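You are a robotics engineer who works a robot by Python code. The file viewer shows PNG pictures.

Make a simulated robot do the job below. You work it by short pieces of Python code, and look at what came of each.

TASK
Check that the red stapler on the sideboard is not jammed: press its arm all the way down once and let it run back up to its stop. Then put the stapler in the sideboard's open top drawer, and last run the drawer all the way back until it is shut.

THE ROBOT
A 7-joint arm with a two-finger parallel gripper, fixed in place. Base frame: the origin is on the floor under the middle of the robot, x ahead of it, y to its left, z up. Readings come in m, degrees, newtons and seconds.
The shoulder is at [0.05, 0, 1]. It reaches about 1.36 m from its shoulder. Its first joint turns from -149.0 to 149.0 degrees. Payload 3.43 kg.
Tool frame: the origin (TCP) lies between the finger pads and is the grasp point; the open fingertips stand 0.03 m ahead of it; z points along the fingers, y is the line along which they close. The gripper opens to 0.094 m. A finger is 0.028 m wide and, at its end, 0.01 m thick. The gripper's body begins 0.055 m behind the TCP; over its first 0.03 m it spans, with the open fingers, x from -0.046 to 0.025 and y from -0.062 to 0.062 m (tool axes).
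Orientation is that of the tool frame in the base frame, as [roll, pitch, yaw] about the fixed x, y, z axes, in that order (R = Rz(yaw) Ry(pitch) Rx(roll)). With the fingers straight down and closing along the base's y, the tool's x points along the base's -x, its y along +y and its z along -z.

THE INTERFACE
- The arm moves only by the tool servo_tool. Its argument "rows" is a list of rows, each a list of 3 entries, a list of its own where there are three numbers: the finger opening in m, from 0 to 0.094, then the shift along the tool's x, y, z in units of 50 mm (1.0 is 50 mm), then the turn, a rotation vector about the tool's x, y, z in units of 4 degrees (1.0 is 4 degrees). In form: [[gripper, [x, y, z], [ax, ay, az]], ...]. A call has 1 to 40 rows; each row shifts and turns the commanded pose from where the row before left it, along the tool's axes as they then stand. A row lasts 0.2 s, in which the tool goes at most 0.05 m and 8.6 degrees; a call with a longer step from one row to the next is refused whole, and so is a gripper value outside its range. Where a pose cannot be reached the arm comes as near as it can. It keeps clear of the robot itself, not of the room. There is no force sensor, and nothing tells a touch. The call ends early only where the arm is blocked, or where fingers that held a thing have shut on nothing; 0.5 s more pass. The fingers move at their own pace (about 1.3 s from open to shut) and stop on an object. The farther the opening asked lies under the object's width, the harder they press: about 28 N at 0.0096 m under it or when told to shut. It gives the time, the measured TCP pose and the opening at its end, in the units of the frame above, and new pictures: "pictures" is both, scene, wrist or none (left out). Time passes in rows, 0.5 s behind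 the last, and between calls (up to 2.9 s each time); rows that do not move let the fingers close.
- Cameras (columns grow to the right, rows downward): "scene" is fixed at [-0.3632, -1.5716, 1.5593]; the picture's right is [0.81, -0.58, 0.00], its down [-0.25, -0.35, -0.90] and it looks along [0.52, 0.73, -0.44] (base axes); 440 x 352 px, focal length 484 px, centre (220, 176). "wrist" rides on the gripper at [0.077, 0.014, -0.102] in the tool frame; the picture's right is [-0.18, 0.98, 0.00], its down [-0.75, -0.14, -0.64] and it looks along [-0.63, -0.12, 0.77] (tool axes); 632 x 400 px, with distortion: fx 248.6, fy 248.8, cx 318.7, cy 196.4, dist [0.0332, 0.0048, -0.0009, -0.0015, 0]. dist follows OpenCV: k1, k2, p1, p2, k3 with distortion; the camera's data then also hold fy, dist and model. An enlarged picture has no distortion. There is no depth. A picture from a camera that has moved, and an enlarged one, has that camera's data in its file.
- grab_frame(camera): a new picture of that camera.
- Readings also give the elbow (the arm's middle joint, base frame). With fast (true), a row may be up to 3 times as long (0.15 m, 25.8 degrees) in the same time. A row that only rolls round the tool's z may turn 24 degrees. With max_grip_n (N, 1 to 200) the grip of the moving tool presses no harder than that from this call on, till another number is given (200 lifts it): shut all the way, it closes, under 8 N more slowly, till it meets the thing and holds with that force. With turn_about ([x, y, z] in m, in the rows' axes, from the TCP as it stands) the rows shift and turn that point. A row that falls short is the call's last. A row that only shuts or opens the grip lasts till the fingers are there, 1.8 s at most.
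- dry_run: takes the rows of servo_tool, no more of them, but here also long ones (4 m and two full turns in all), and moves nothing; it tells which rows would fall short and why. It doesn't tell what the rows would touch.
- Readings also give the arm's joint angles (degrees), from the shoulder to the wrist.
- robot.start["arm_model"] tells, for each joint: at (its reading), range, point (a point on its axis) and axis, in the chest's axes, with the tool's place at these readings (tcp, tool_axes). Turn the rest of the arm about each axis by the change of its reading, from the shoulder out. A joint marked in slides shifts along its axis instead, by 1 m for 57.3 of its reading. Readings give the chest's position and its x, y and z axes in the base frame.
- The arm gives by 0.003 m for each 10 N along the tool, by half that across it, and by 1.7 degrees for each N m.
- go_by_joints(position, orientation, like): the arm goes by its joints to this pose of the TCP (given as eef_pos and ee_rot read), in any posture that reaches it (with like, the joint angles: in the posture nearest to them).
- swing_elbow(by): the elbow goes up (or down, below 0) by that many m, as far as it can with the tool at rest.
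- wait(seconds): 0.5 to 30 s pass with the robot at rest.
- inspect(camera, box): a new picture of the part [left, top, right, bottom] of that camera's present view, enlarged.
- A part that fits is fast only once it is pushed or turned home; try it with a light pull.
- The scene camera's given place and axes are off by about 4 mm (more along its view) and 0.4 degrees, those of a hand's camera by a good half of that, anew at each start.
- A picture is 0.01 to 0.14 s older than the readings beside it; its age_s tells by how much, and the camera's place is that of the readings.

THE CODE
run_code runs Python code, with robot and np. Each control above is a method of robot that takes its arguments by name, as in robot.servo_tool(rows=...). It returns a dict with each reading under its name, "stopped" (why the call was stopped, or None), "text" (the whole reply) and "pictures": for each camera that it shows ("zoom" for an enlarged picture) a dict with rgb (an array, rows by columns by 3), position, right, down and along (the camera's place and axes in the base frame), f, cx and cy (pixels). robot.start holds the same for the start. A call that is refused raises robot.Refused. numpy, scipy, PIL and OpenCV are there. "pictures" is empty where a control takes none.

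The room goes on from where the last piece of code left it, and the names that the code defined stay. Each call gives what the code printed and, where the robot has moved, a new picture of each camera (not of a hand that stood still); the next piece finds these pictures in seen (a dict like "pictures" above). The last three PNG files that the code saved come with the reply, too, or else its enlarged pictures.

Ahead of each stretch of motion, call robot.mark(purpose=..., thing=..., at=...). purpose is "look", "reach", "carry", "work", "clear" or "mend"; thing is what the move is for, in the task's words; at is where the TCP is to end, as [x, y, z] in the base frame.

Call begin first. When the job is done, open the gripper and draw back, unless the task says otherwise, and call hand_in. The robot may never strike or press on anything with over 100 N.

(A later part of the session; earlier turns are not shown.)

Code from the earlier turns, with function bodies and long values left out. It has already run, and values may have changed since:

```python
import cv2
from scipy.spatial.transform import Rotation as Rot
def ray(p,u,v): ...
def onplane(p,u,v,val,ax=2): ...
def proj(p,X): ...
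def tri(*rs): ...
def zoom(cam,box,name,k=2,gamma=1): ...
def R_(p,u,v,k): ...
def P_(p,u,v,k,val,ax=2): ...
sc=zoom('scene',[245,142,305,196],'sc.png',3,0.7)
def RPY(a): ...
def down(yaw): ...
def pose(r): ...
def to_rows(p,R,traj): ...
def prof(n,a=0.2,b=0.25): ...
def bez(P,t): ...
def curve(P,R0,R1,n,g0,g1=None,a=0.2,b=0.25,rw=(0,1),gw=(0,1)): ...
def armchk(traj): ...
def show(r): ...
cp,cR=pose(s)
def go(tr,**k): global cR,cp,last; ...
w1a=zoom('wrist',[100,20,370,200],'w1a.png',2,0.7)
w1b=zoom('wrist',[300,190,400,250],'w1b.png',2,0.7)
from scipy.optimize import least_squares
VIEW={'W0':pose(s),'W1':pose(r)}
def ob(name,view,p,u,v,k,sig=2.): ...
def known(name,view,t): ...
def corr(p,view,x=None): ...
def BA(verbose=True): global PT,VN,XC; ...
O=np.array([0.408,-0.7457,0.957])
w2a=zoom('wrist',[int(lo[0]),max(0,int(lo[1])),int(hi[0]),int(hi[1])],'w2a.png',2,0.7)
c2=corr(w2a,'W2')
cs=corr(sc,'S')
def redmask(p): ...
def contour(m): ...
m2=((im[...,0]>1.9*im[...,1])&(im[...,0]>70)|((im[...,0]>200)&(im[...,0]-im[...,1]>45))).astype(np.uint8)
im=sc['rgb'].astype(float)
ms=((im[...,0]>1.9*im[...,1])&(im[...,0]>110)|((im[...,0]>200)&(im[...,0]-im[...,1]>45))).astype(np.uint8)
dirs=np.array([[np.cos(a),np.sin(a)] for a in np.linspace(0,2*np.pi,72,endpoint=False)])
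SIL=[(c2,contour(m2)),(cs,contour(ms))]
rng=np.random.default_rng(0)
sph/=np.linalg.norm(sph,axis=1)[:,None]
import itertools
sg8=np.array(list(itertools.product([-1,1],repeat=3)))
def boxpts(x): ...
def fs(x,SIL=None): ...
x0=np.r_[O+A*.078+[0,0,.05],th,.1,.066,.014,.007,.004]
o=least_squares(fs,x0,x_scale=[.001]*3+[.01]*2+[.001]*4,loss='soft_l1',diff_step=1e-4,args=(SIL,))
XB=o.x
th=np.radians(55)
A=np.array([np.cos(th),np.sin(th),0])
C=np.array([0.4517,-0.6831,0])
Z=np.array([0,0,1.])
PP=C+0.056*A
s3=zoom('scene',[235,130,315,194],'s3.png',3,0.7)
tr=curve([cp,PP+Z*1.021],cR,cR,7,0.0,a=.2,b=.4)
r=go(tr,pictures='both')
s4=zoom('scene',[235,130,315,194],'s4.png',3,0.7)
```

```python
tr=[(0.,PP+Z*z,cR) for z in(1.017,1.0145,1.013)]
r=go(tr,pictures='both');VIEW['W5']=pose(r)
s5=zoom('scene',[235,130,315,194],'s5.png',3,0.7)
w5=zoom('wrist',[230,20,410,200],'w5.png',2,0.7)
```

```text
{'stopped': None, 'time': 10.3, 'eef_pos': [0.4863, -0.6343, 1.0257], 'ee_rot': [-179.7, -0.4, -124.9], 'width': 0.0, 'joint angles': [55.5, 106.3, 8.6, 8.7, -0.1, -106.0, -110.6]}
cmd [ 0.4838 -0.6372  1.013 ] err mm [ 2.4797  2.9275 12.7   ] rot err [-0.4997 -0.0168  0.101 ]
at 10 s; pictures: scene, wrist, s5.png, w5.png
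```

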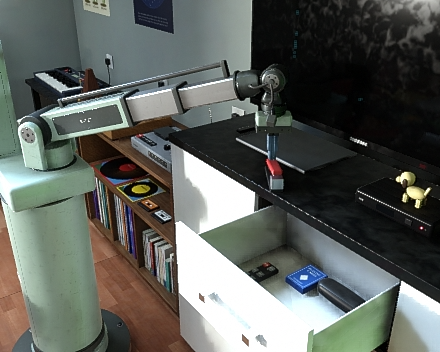

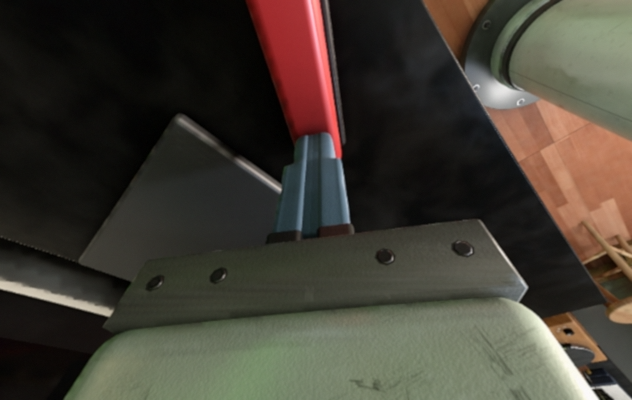

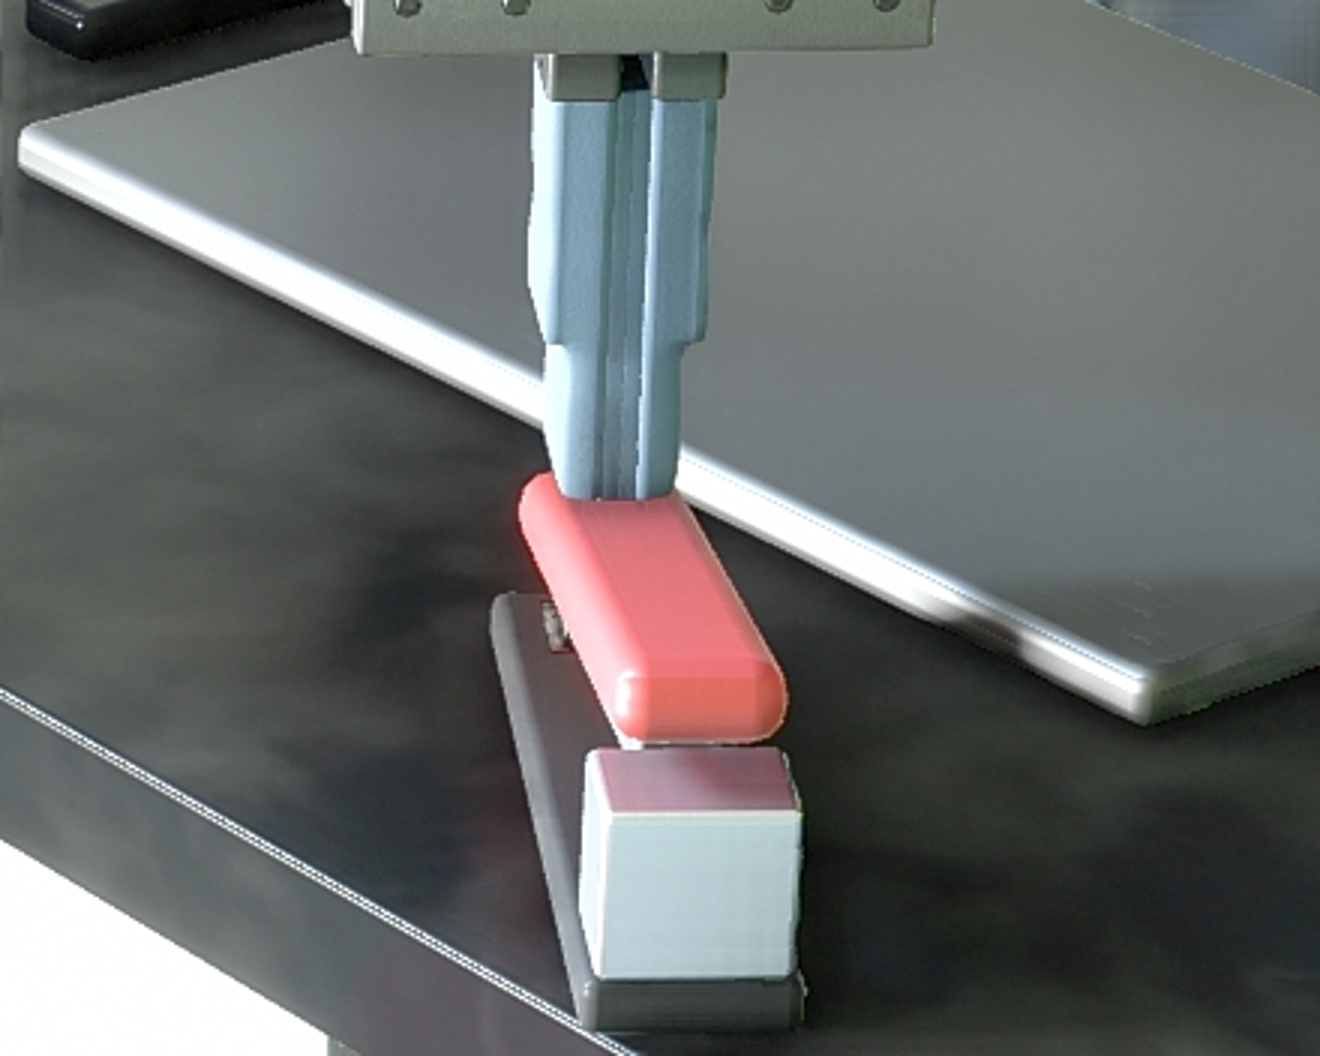

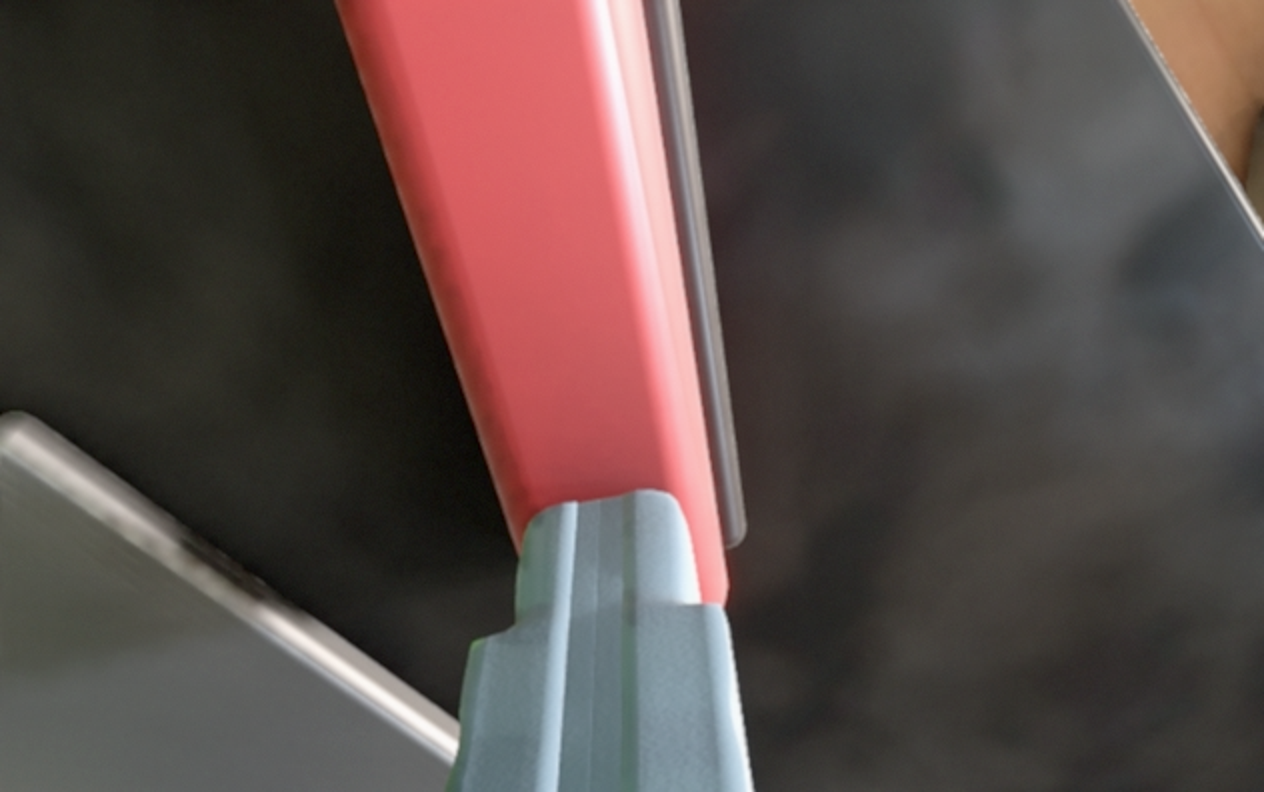

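```python
robot.mark(purpose='work',thing="stapler's arm",at=(PP+Z*1.023).tolist())
tr=[(0.,PP+Z*z,cR) for z in(1.010,1.008,1.007)]
r=go(tr,pictures='both');VIEW['W6']=pose(r)
s6=zoom('scene',[235,130,315,194],'s6.png',3,0.7)
w6=zoom('wrist',[230,20,410,200],'w6.png',2,0.7)
def redtop(p):
    im=p['rgb'].astype(float);m=((im[...,0]>1.9*im[...,1])&(im[...,0]>110)|((im[...,0]>200)&(im[...,0]-im[...,1]>45)))
    return [np.where(m[:,c])[0].min() for c in(177,180,182,205)],m.sum()
for p in(s3,s4,s5,s6):print(redtop(p))
```

```text
{'stopped': None, 'time': 11.0, 'eef_pos': [0.4863, -0.6343, 1.0255], 'ee_rot': [-179.5, -0.5, -124.8], 'width': 0.0, 'joint angles': [55.4, 106.3, 8.6, 8.6, -0.4, -105.8, -110.6]}
cmd [ 0.4838 -0.6372  1.007 ] err mm [ 2.4797  2.9275 18.5   ] rot err [-0.6961 -0.124   0.2022]
([np.int64(117), np.int64(113), np.int64(112), np.int64(112)], np.int64(7327))
([np.int64(150), np.int64(148), np.int64(147), np.int64(158)], np.int64(5106))
([np.int64(160), np.int64(158), np.int64(157), np.int64(167)], np.int64(4567))
([np.int64(160), np.int64(158), np.int64(158), np.int64(168)], np.int64(4559))
at 11 s; pictures: scene, wrist, s6.png, w6.png
```

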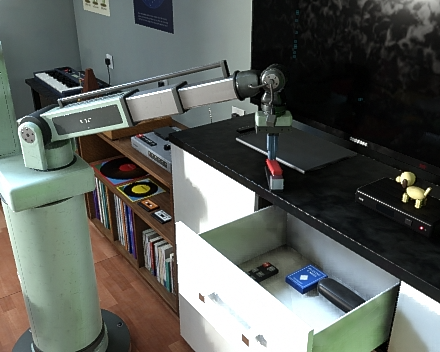

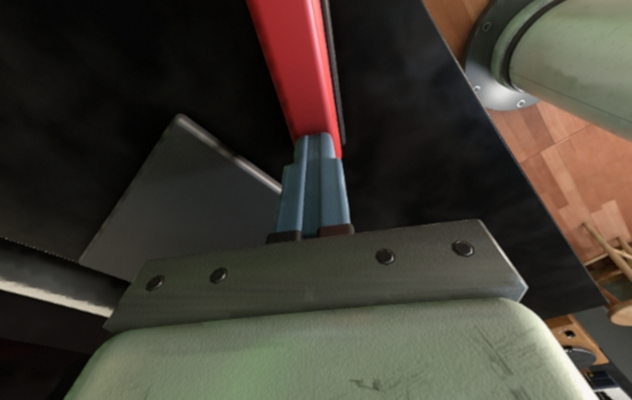

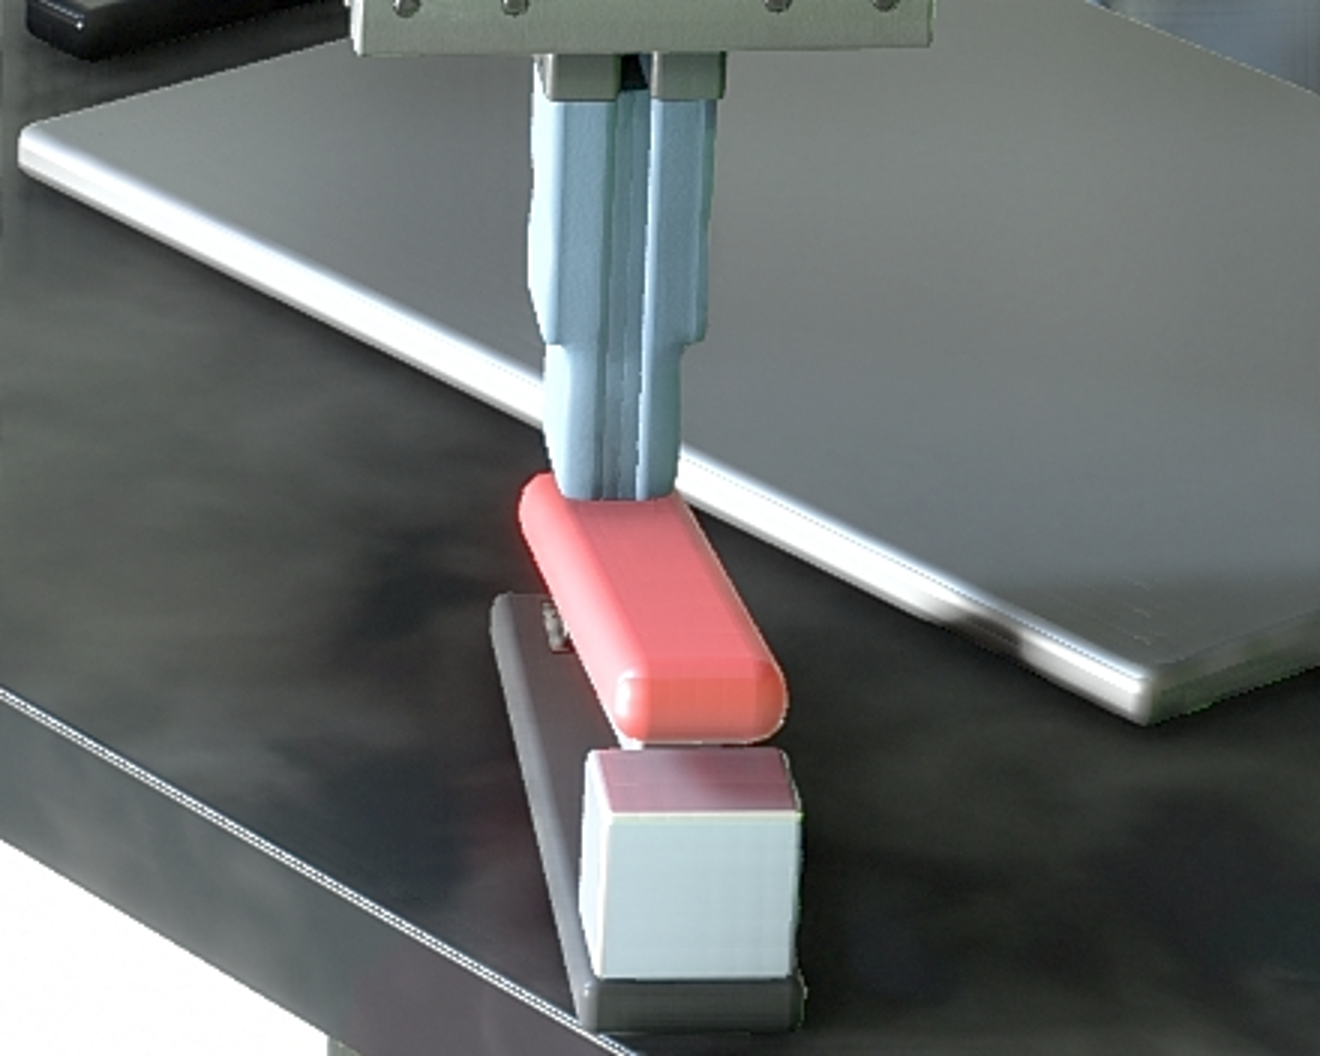

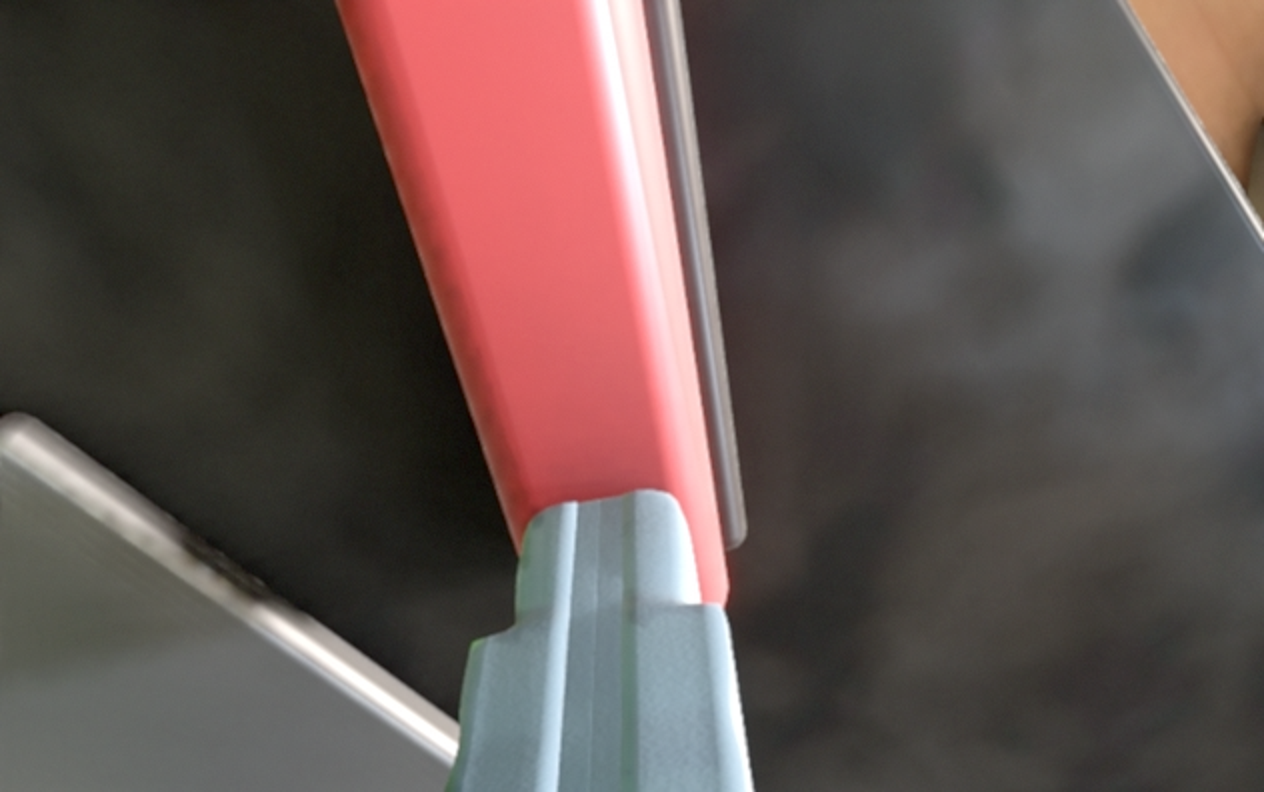

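```python
GP=C-0.008*A
robot.mark(purpose='clear',thing="stapler's arm",at=(GP+Z*1.064).tolist())
tr=[(0.,PP+Z*z,cR) for z in(1.013,1.022,1.032,1.042,1.052)]
tr+=curve([PP+Z*1.052,PP+Z*1.078,GP+Z*1.082,GP+Z*1.062],cR,cR,7,0.06,a=0,b=.35)
r=go(tr,pictures='both');VIEW['W7']=pose(r)
s7=zoom('scene',[235,130,315,194],'s7.png',3,0.7)
w7=zoom('wrist',[210,10,440,230],'w7.png',2,0.7)
for p in(s3,s7):print(redtop(p))
```

```text
{'stopped': None, 'time': 13.7, 'eef_pos': [0.4473, -0.6874, 1.0631], 'ee_rot': [-179.9, 0.1, -125.0], 'width': 0.0599, 'joint angles': [60.1, 108.4, 9.6, 9.7, 0.2, -108.3, -115.0]}
cmd [ 0.4471 -0.6897  1.062 ] err mm [0.1886 2.2532 1.1   ] rot err [ 0.0246 -0.1393 -0.0001]
([np.int64(117), np.int64(113), np.int64(112), np.int64(112)], np.int64(7327))
([np.int64(117), np.int64(114), np.int64(113), np.int64(112)], np.int64(7413))
at 14 s; pictures: scene, wrist, s7.png, w7.png
```

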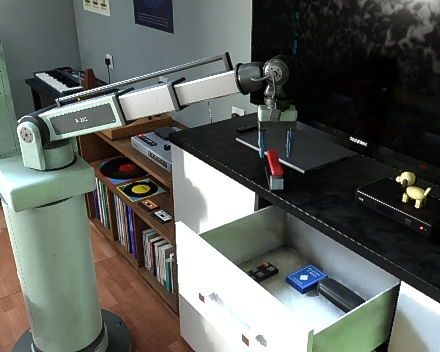

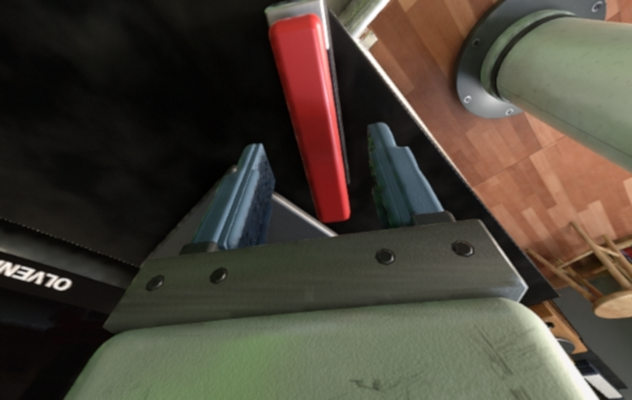

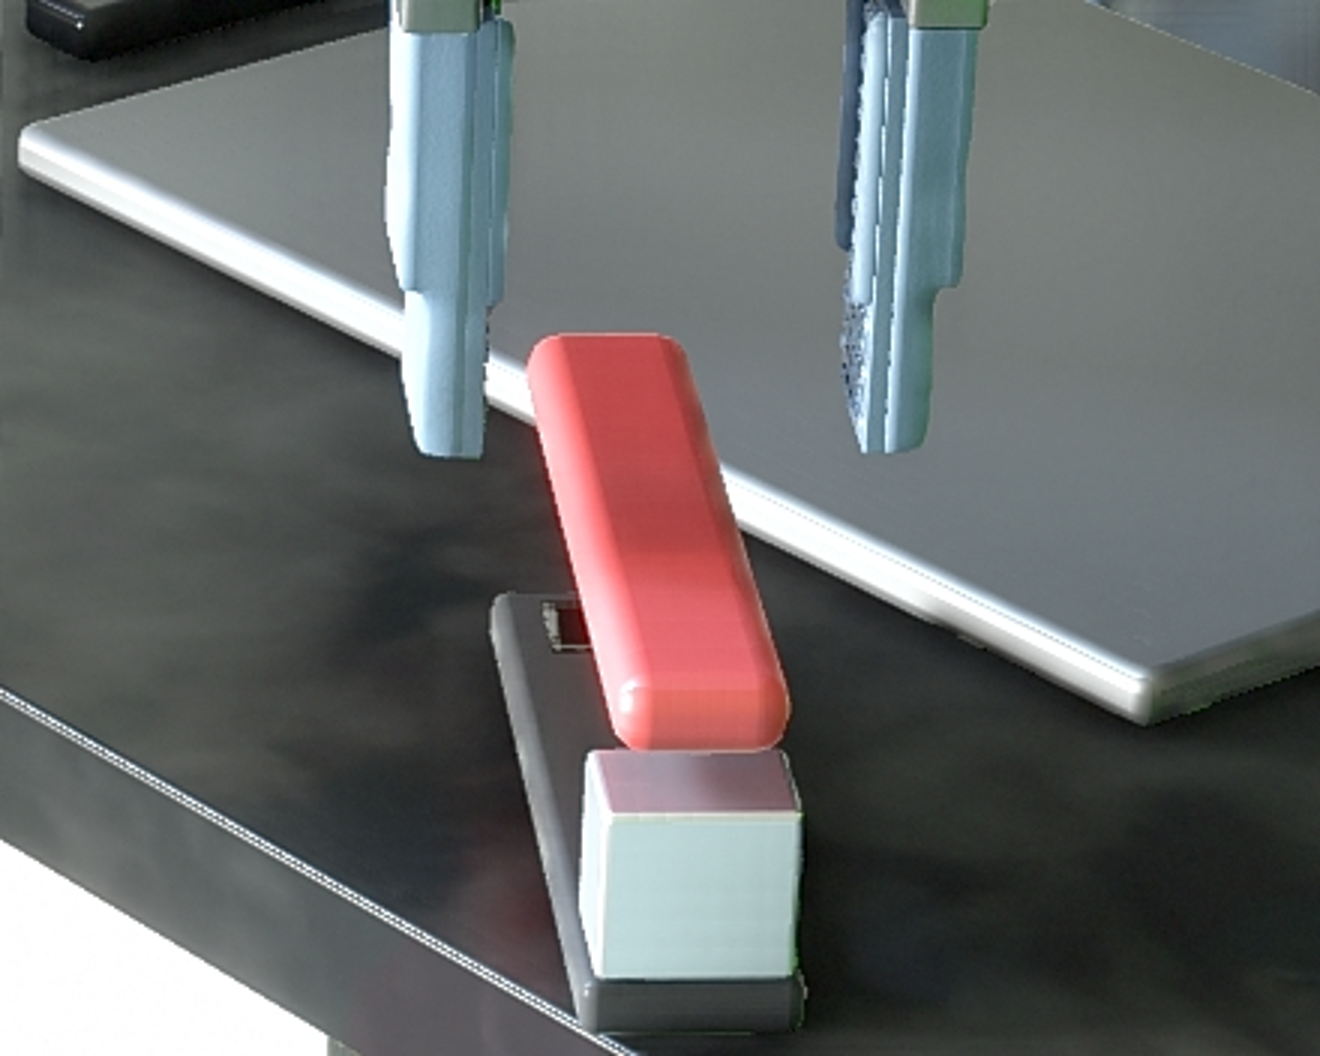

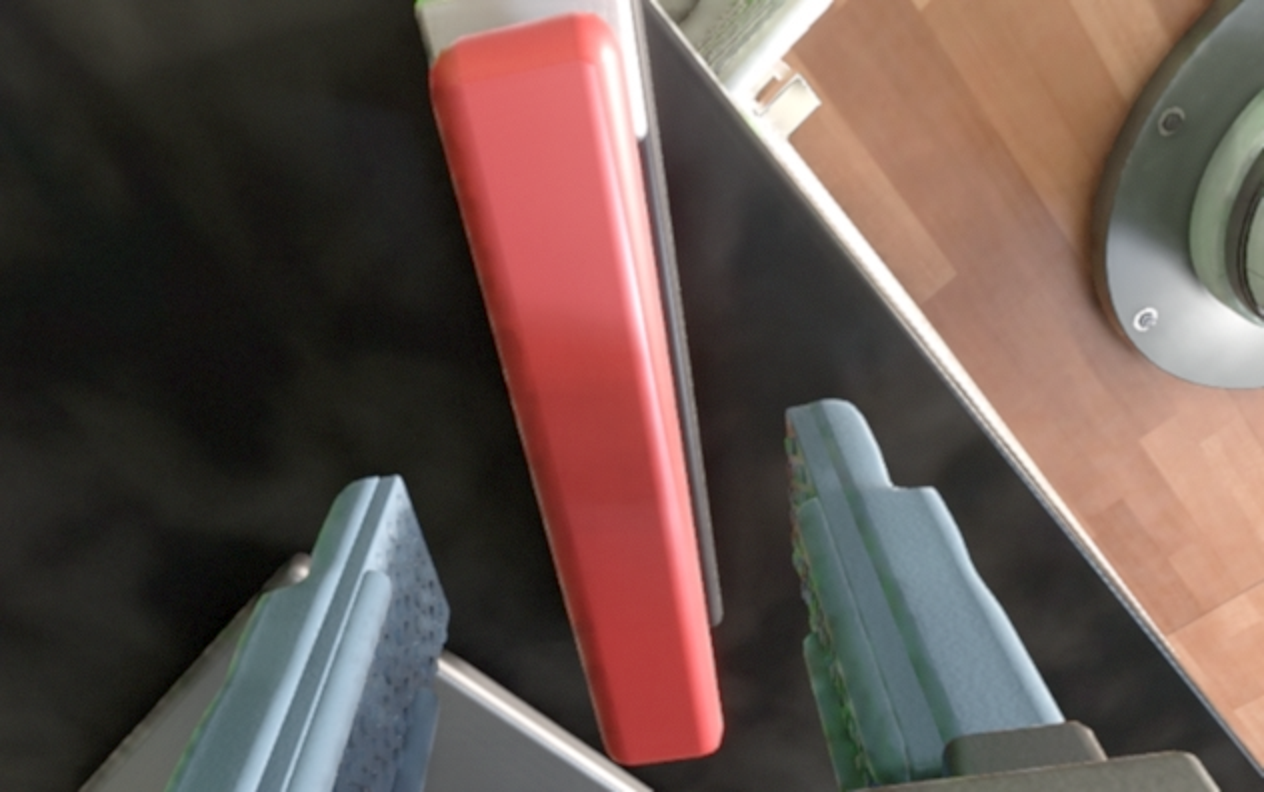

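```python
robot.mark(purpose='reach',thing='red stapler',at=(GP+Z*1.02).tolist())
tr=curve([cp,GP+Z*1.0195],cR,cR,4,0.06,0.05,a=.25,b=.5)
tr+=[(0.,tr[-1][1],cR)]
r=go(tr,pictures='both');VIEW['W8']=pose(r)
s8=zoom('scene',[235,130,315,194],'s8.png',3,0.7)
W8=r['pictures']['wrist']
```

```text
{'stopped': None, 'time': 15.5, 'eef_pos': [0.4477, -0.6883, 1.0229], 'ee_rot': [179.9, 0.1, -125.0], 'width': 0.0277, 'joint angles': [60.0, 105.6, 9.3, 9.4, 0.0, -105.8, -115.0]}
cmd [ 0.4471 -0.6897  1.0195] err mm [0.5886 1.3532 3.4   ] rot err [0.1393 0.0246 0.0001]
at 16 s; pictures: scene, wrist, s8.png
```

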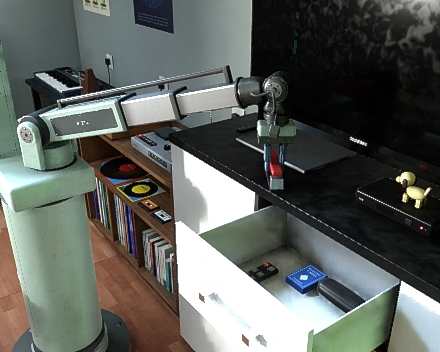

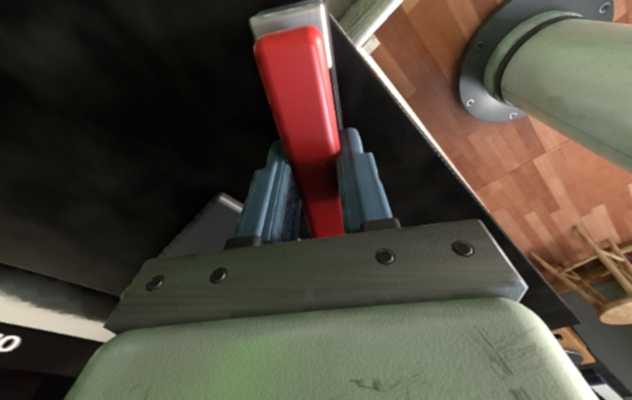

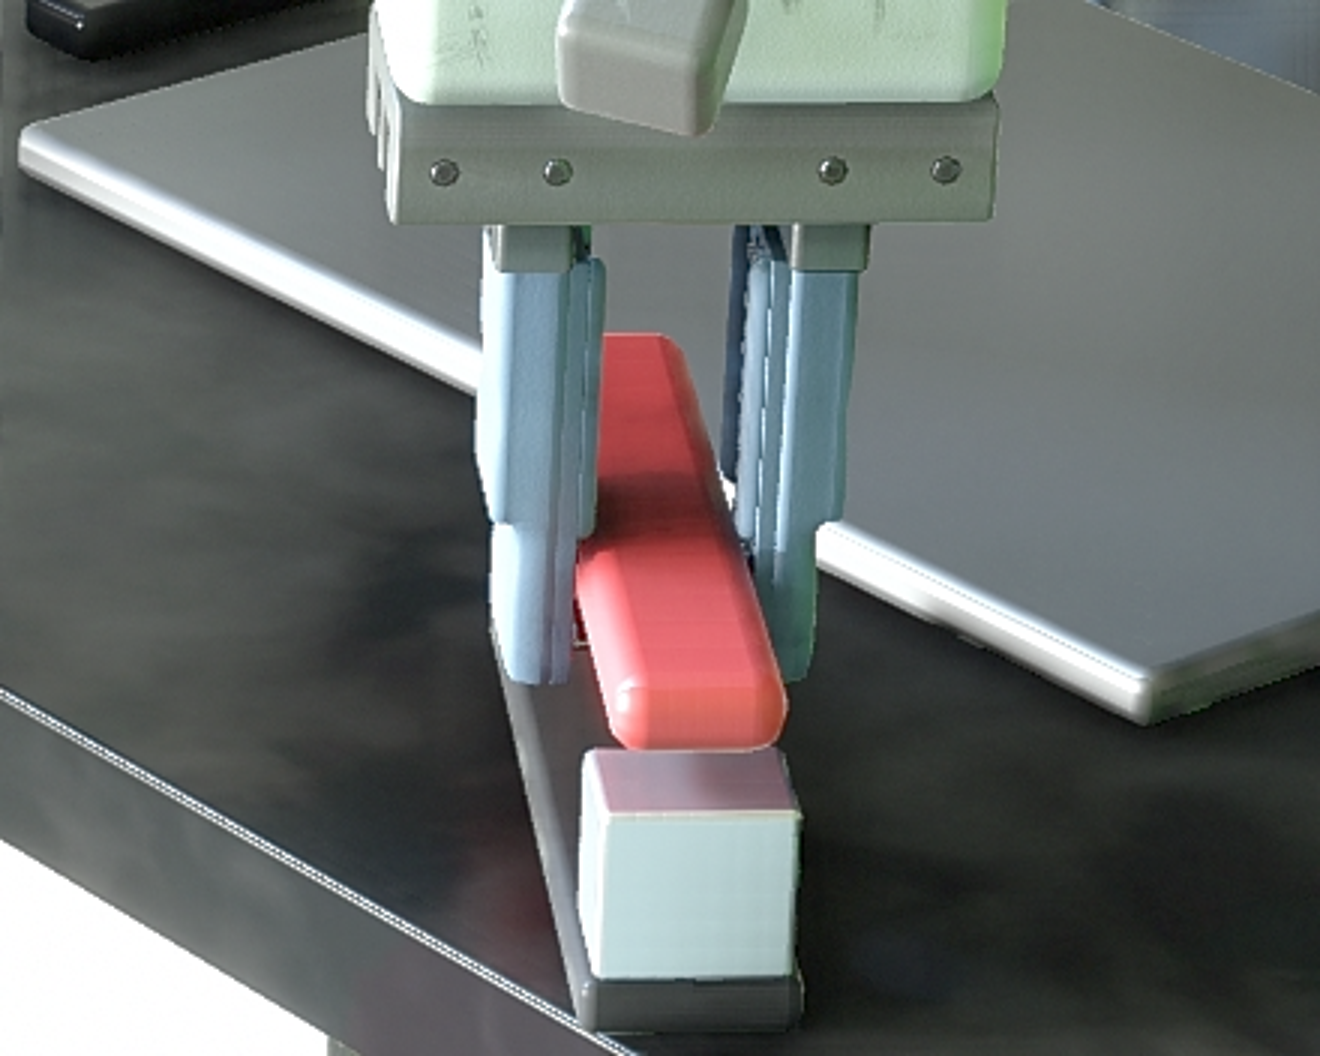

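```python
DP=np.array([0.323,-0.976,0])
P=[cp,cp+Z*.09,[0.31,-0.80,1.10],[0.315,-0.976,1.08],DP+Z*.95,DP+Z*0.84]
trc=curve(P,cR,down(264),17,0.,a=.25,b=.3,rw=(.06,.62))
st=np.array([[x,y,.0645] for x in(-.081,0,.071) for y in(-.018,.018)])
hb=np.array([[x,y,z] for x in(-.046,.025) for y in(-.055,.055) for z in(-.055,-.1)])
for g,q,Q in trc:
    a=q+Q.apply(st);b=q+Q.apply(hb)
    print(q,'stapler xmax %.3f z %.3f  hand xmax %.3f z %.3f'%(a[:,0].max(),a[:,2].min(),b[:,0].max(),b[:,2].min()))
rows=to_rows(cp,cR,trc);print(max(np.linalg.norm(r[1]) for r in rows))
print(robot.dry_run(rows=rows)['text'])
```

```text
[ 0.4469 -0.6898  1.0243] stapler xmax 0.508 z 0.960  hand xmax 0.518 z 1.079
[ 0.4444 -0.692   1.0385] stapler xmax 0.506 z 0.974  hand xmax 0.516 z 1.093
[ 0.4342 -0.7021  1.0578] stapler xmax 0.494 z 0.993  hand xmax 0.505 z 1.113
[ 0.4147 -0.7246  1.0738] stapler xmax 0.471 z 1.009  hand xmax 0.485 z 1.129
[ 0.3914 -0.7575  1.0816] stapler xmax 0.443 z 1.017  hand xmax 0.461 z 1.137
[ 0.3708 -0.7932  1.0814] stapler xmax 0.418 z 1.017  hand xmax 0.439 z 1.136
[ 0.3536 -0.83    1.0747] stapler xmax 0.395 z 1.010  hand xmax 0.420 z 1.130
[ 0.3399 -0.8666  1.0615] stapler xmax 0.376 z 0.997  hand xmax 0.404 z 1.116
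[ 0.3302 -0.9011  1.0413] stapler xmax 0.361 z 0.977  hand xmax 0.392 z 1.096
[ 0.3243 -0.931   1.0136] stapler xmax 0.351 z 0.949  hand xmax 0.384 z 1.069
[ 0.3218 -0.9535  0.9792] stapler xmax 0.348 z 0.915  hand xmax 0.381 z 1.034
[ 0.3216 -0.9675  0.9405] stapler xmax 0.348 z 0.876  hand xmax 0.381 z 0.995
[ 0.3222 -0.9736  0.9046] stapler xmax 0.349 z 0.840  hand xmax 0.382 z 0.960
[ 0.3227 -0.9755  0.8764] stapler xmax 0.349 z 0.812  hand xmax 0.382 z 0.931
[ 0.3229 -0.976   0.8562] stapler xmax 0.349 z 0.792  hand xmax 0.382 z 0.911
[ 0.323 -0.976  0.844] stapler xmax 0.349 z 0.780  hand xmax 0.383 z 0.899
[ 0.323 -0.976  0.84 ] stapler xmax 0.349 z 0.775  hand xmax 0.383 z 0.895
0.8241402667018306
every row is in reach
at 16 s; pictures: scene, wrist
```

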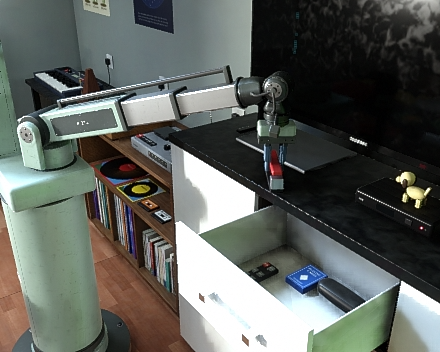

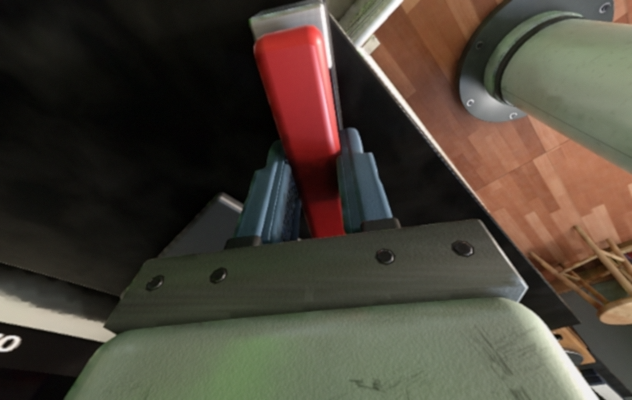

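```python
robot.mark(purpose='carry',thing='red stapler',at=[0.323,-0.976,0.80])
P=[cp,cp+Z*.09,[0.31,-0.80,1.10],[0.31,-0.976,1.08],[0.316,-0.976,.95],[0.321,-0.976,.84]]
trc=curve(P,cR,down(264),17,0.,a=.25,b=.3,rw=(.06,.62))
r=go(trc,pictures='both');VIEW['W9']=pose(r);W9=r['pictures']['wrist']
s9=zoom('scene',[240,150,400,340],'s9.png',3,0.7)
w9=zoom('wrist',[130,0,520,245],'w9.png',2,0.8)
```

```text
{'stopped': None, 'time': 19.3, 'eef_pos': [0.3204, -0.9739, 0.8408], 'ee_rot': [179.9, 0.1, -95.8], 'width': 0.0276, 'joint angles': [74.4, 92.3, 14.7, 14.7, -0.2, -92.5, -158.5]}
cmd [ 0.321 -0.976  0.84 ] err mm [-0.6  2.1  0.8] rot err [0.1097 0.0892 0.2001]
at 19 s; pictures: scene, wrist, s9.png, w9.png
```

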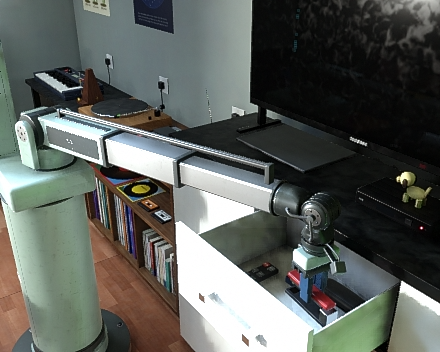

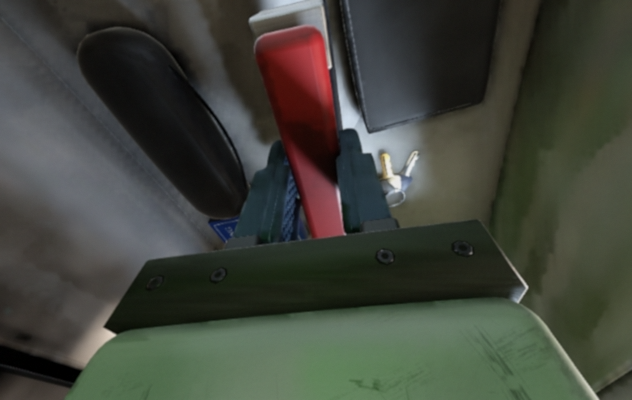

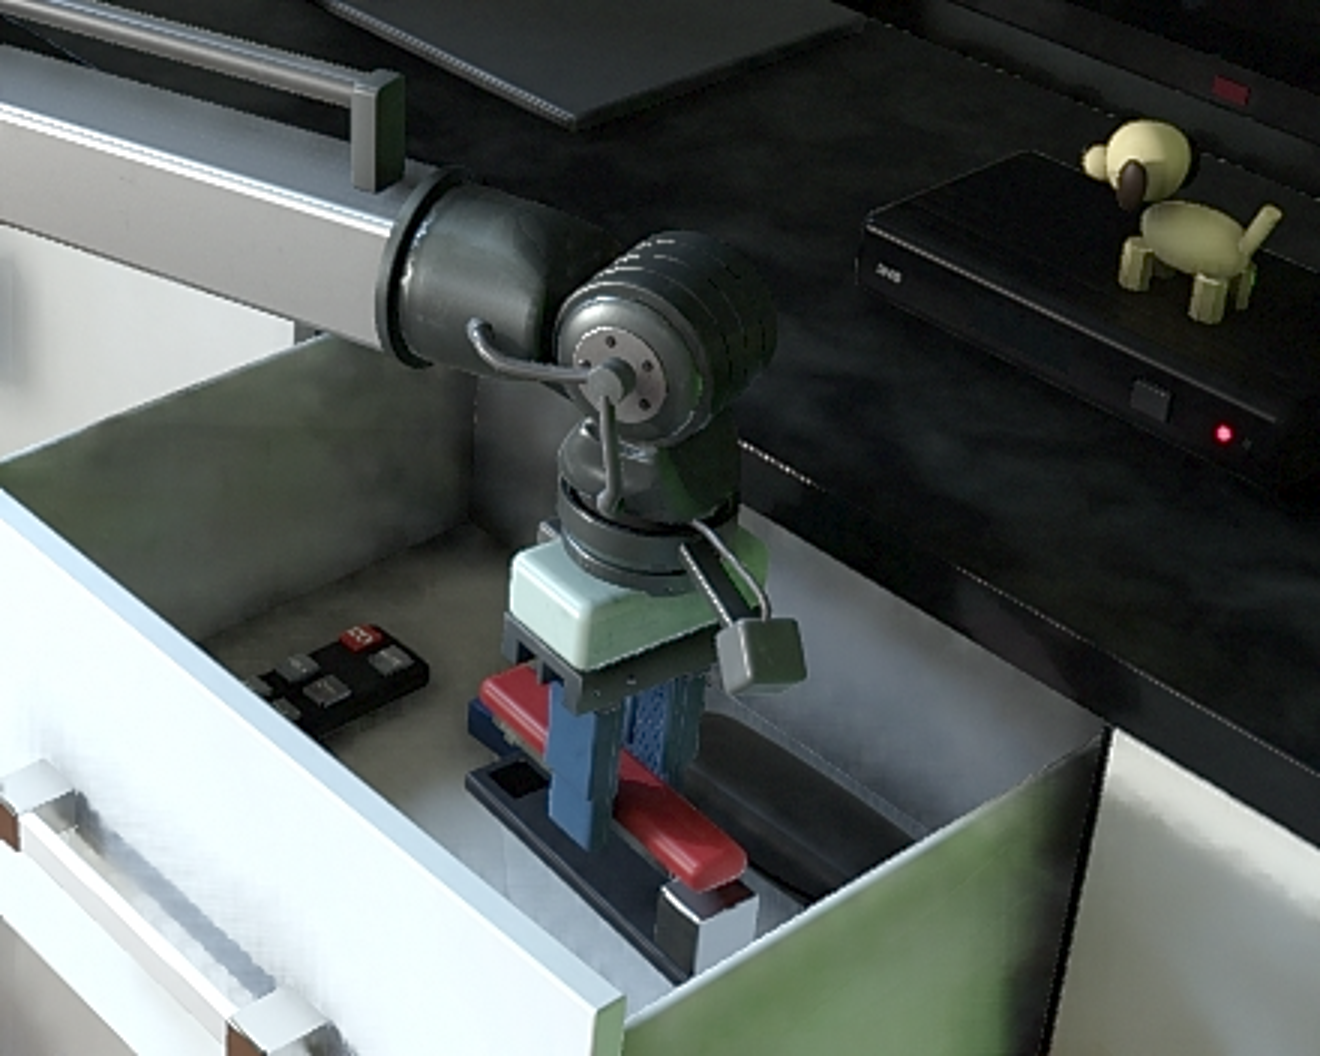

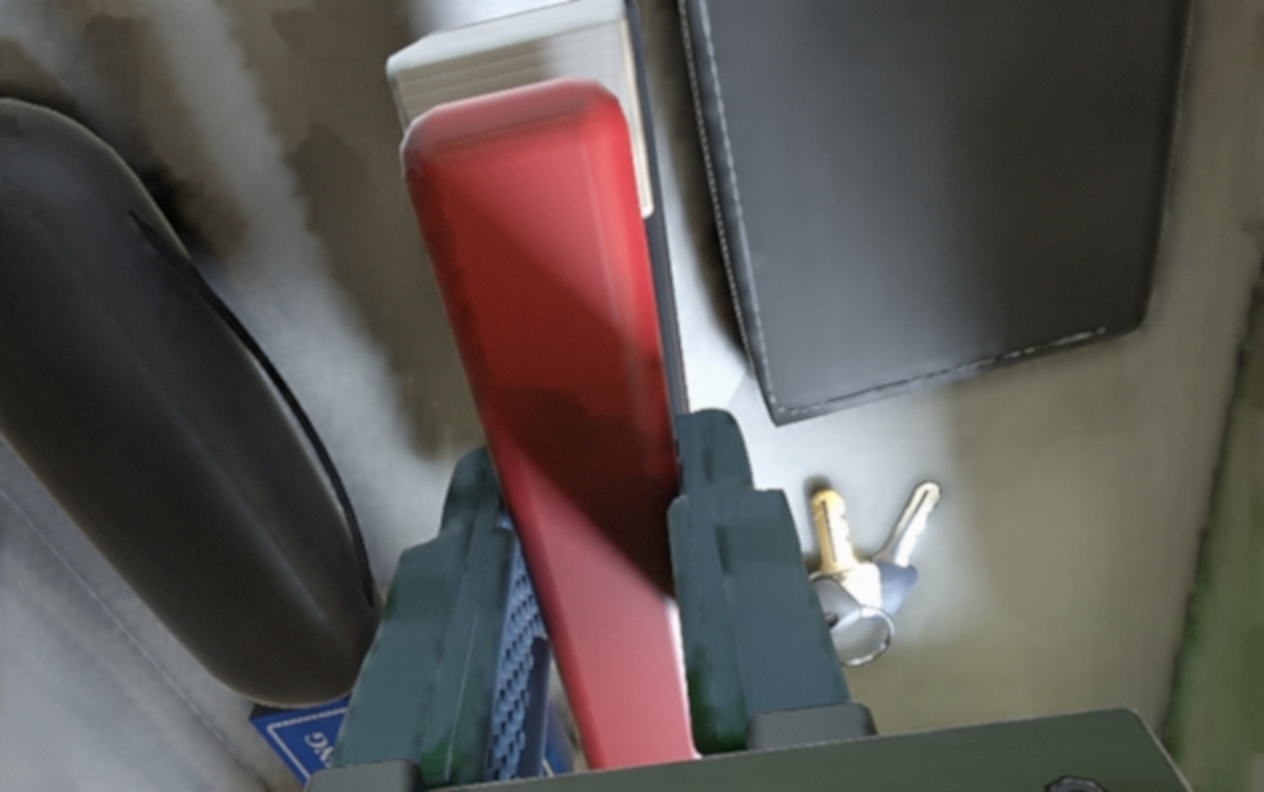

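```python
c9=corr(w9,'W9');c=corr(w1a,'W1')
print('key tip',tri(R_(c9,933,484,2),R_(c,593,253,2)))
print('gold tip',tri(R_(c9,824,490,2),R_(c,601,326,2)))
print('ring',tri(R_(c9,856,664,2),R_(c,753,303,2)))
print('wallet',tri(R_(c9,778,424,2),R_(c,538,375,2)))
print('wallet edge',P_(c9,678,5,2,.74),P_(c9,775,422,2,.745))
print('front wall',P_(c9,1262,280,2,.7355),P_(c9,1165,730,2,.7355))
```

```text
key tip (array([ 0.2435, -0.91  ,  0.7377]), [np.float64(0.0012290386437097882), np.float64(0.001229038643709832)])
gold tip (array([ 0.2731, -0.9174,  0.7381]), [np.float64(0.001651446259732553), np.float64(0.0016514462597325855)])
ring (array([ 0.2717, -0.8485,  0.7401]), [np.float64(0.001098889240849359), np.float64(0.0010988892408491878)])
wallet (array([ 0.2845, -0.9478,  0.7512]), [np.float64(0.00041000755844475067), np.float64(0.0004100075584448476)])
wallet edge [ 0.2889 -1.0355  0.74  ] [ 0.2851 -0.9451  0.745 ]
front wall [ 0.1649 -0.9431  0.7355] [ 0.166  -0.7771  0.7355]
at 19 s; pictures: none, as the robot has not moved
```

```python
robot.mark(purpose='carry',thing='red stapler',at=[0.326,-0.978,0.80])
tr=curve([cp,[0.326,-0.978,.82],[0.326,-0.978,0.797]],cR,cR,5,0.,a=.2,b=.6)
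r=go(tr,pictures='both');VIEW['W10']=pose(r)
s10=zoom('scene',[260,230,370,330],'s10.png',3,0.7)
w10=zoom('wrist',[130,0,520,245],'w10.png',2,0.8)
```

```text
{'stopped': None, 'time': 20.4, 'eef_pos': [0.3271, -0.9775, 0.8007], 'ee_rot': [179.8, 0.1, -95.8], 'width': 0.0276, 'joint angles': [74.1, 90.0, 14.8, 14.8, -0.2, -90.2, -158.2]}
cmd [ 0.326 -0.978  0.797] err mm [1.1 0.5 3.7] rot err [0.12   0.1887 0.2002]
at 20 s; pictures: scene, wrist, s10.png, w10.png
```

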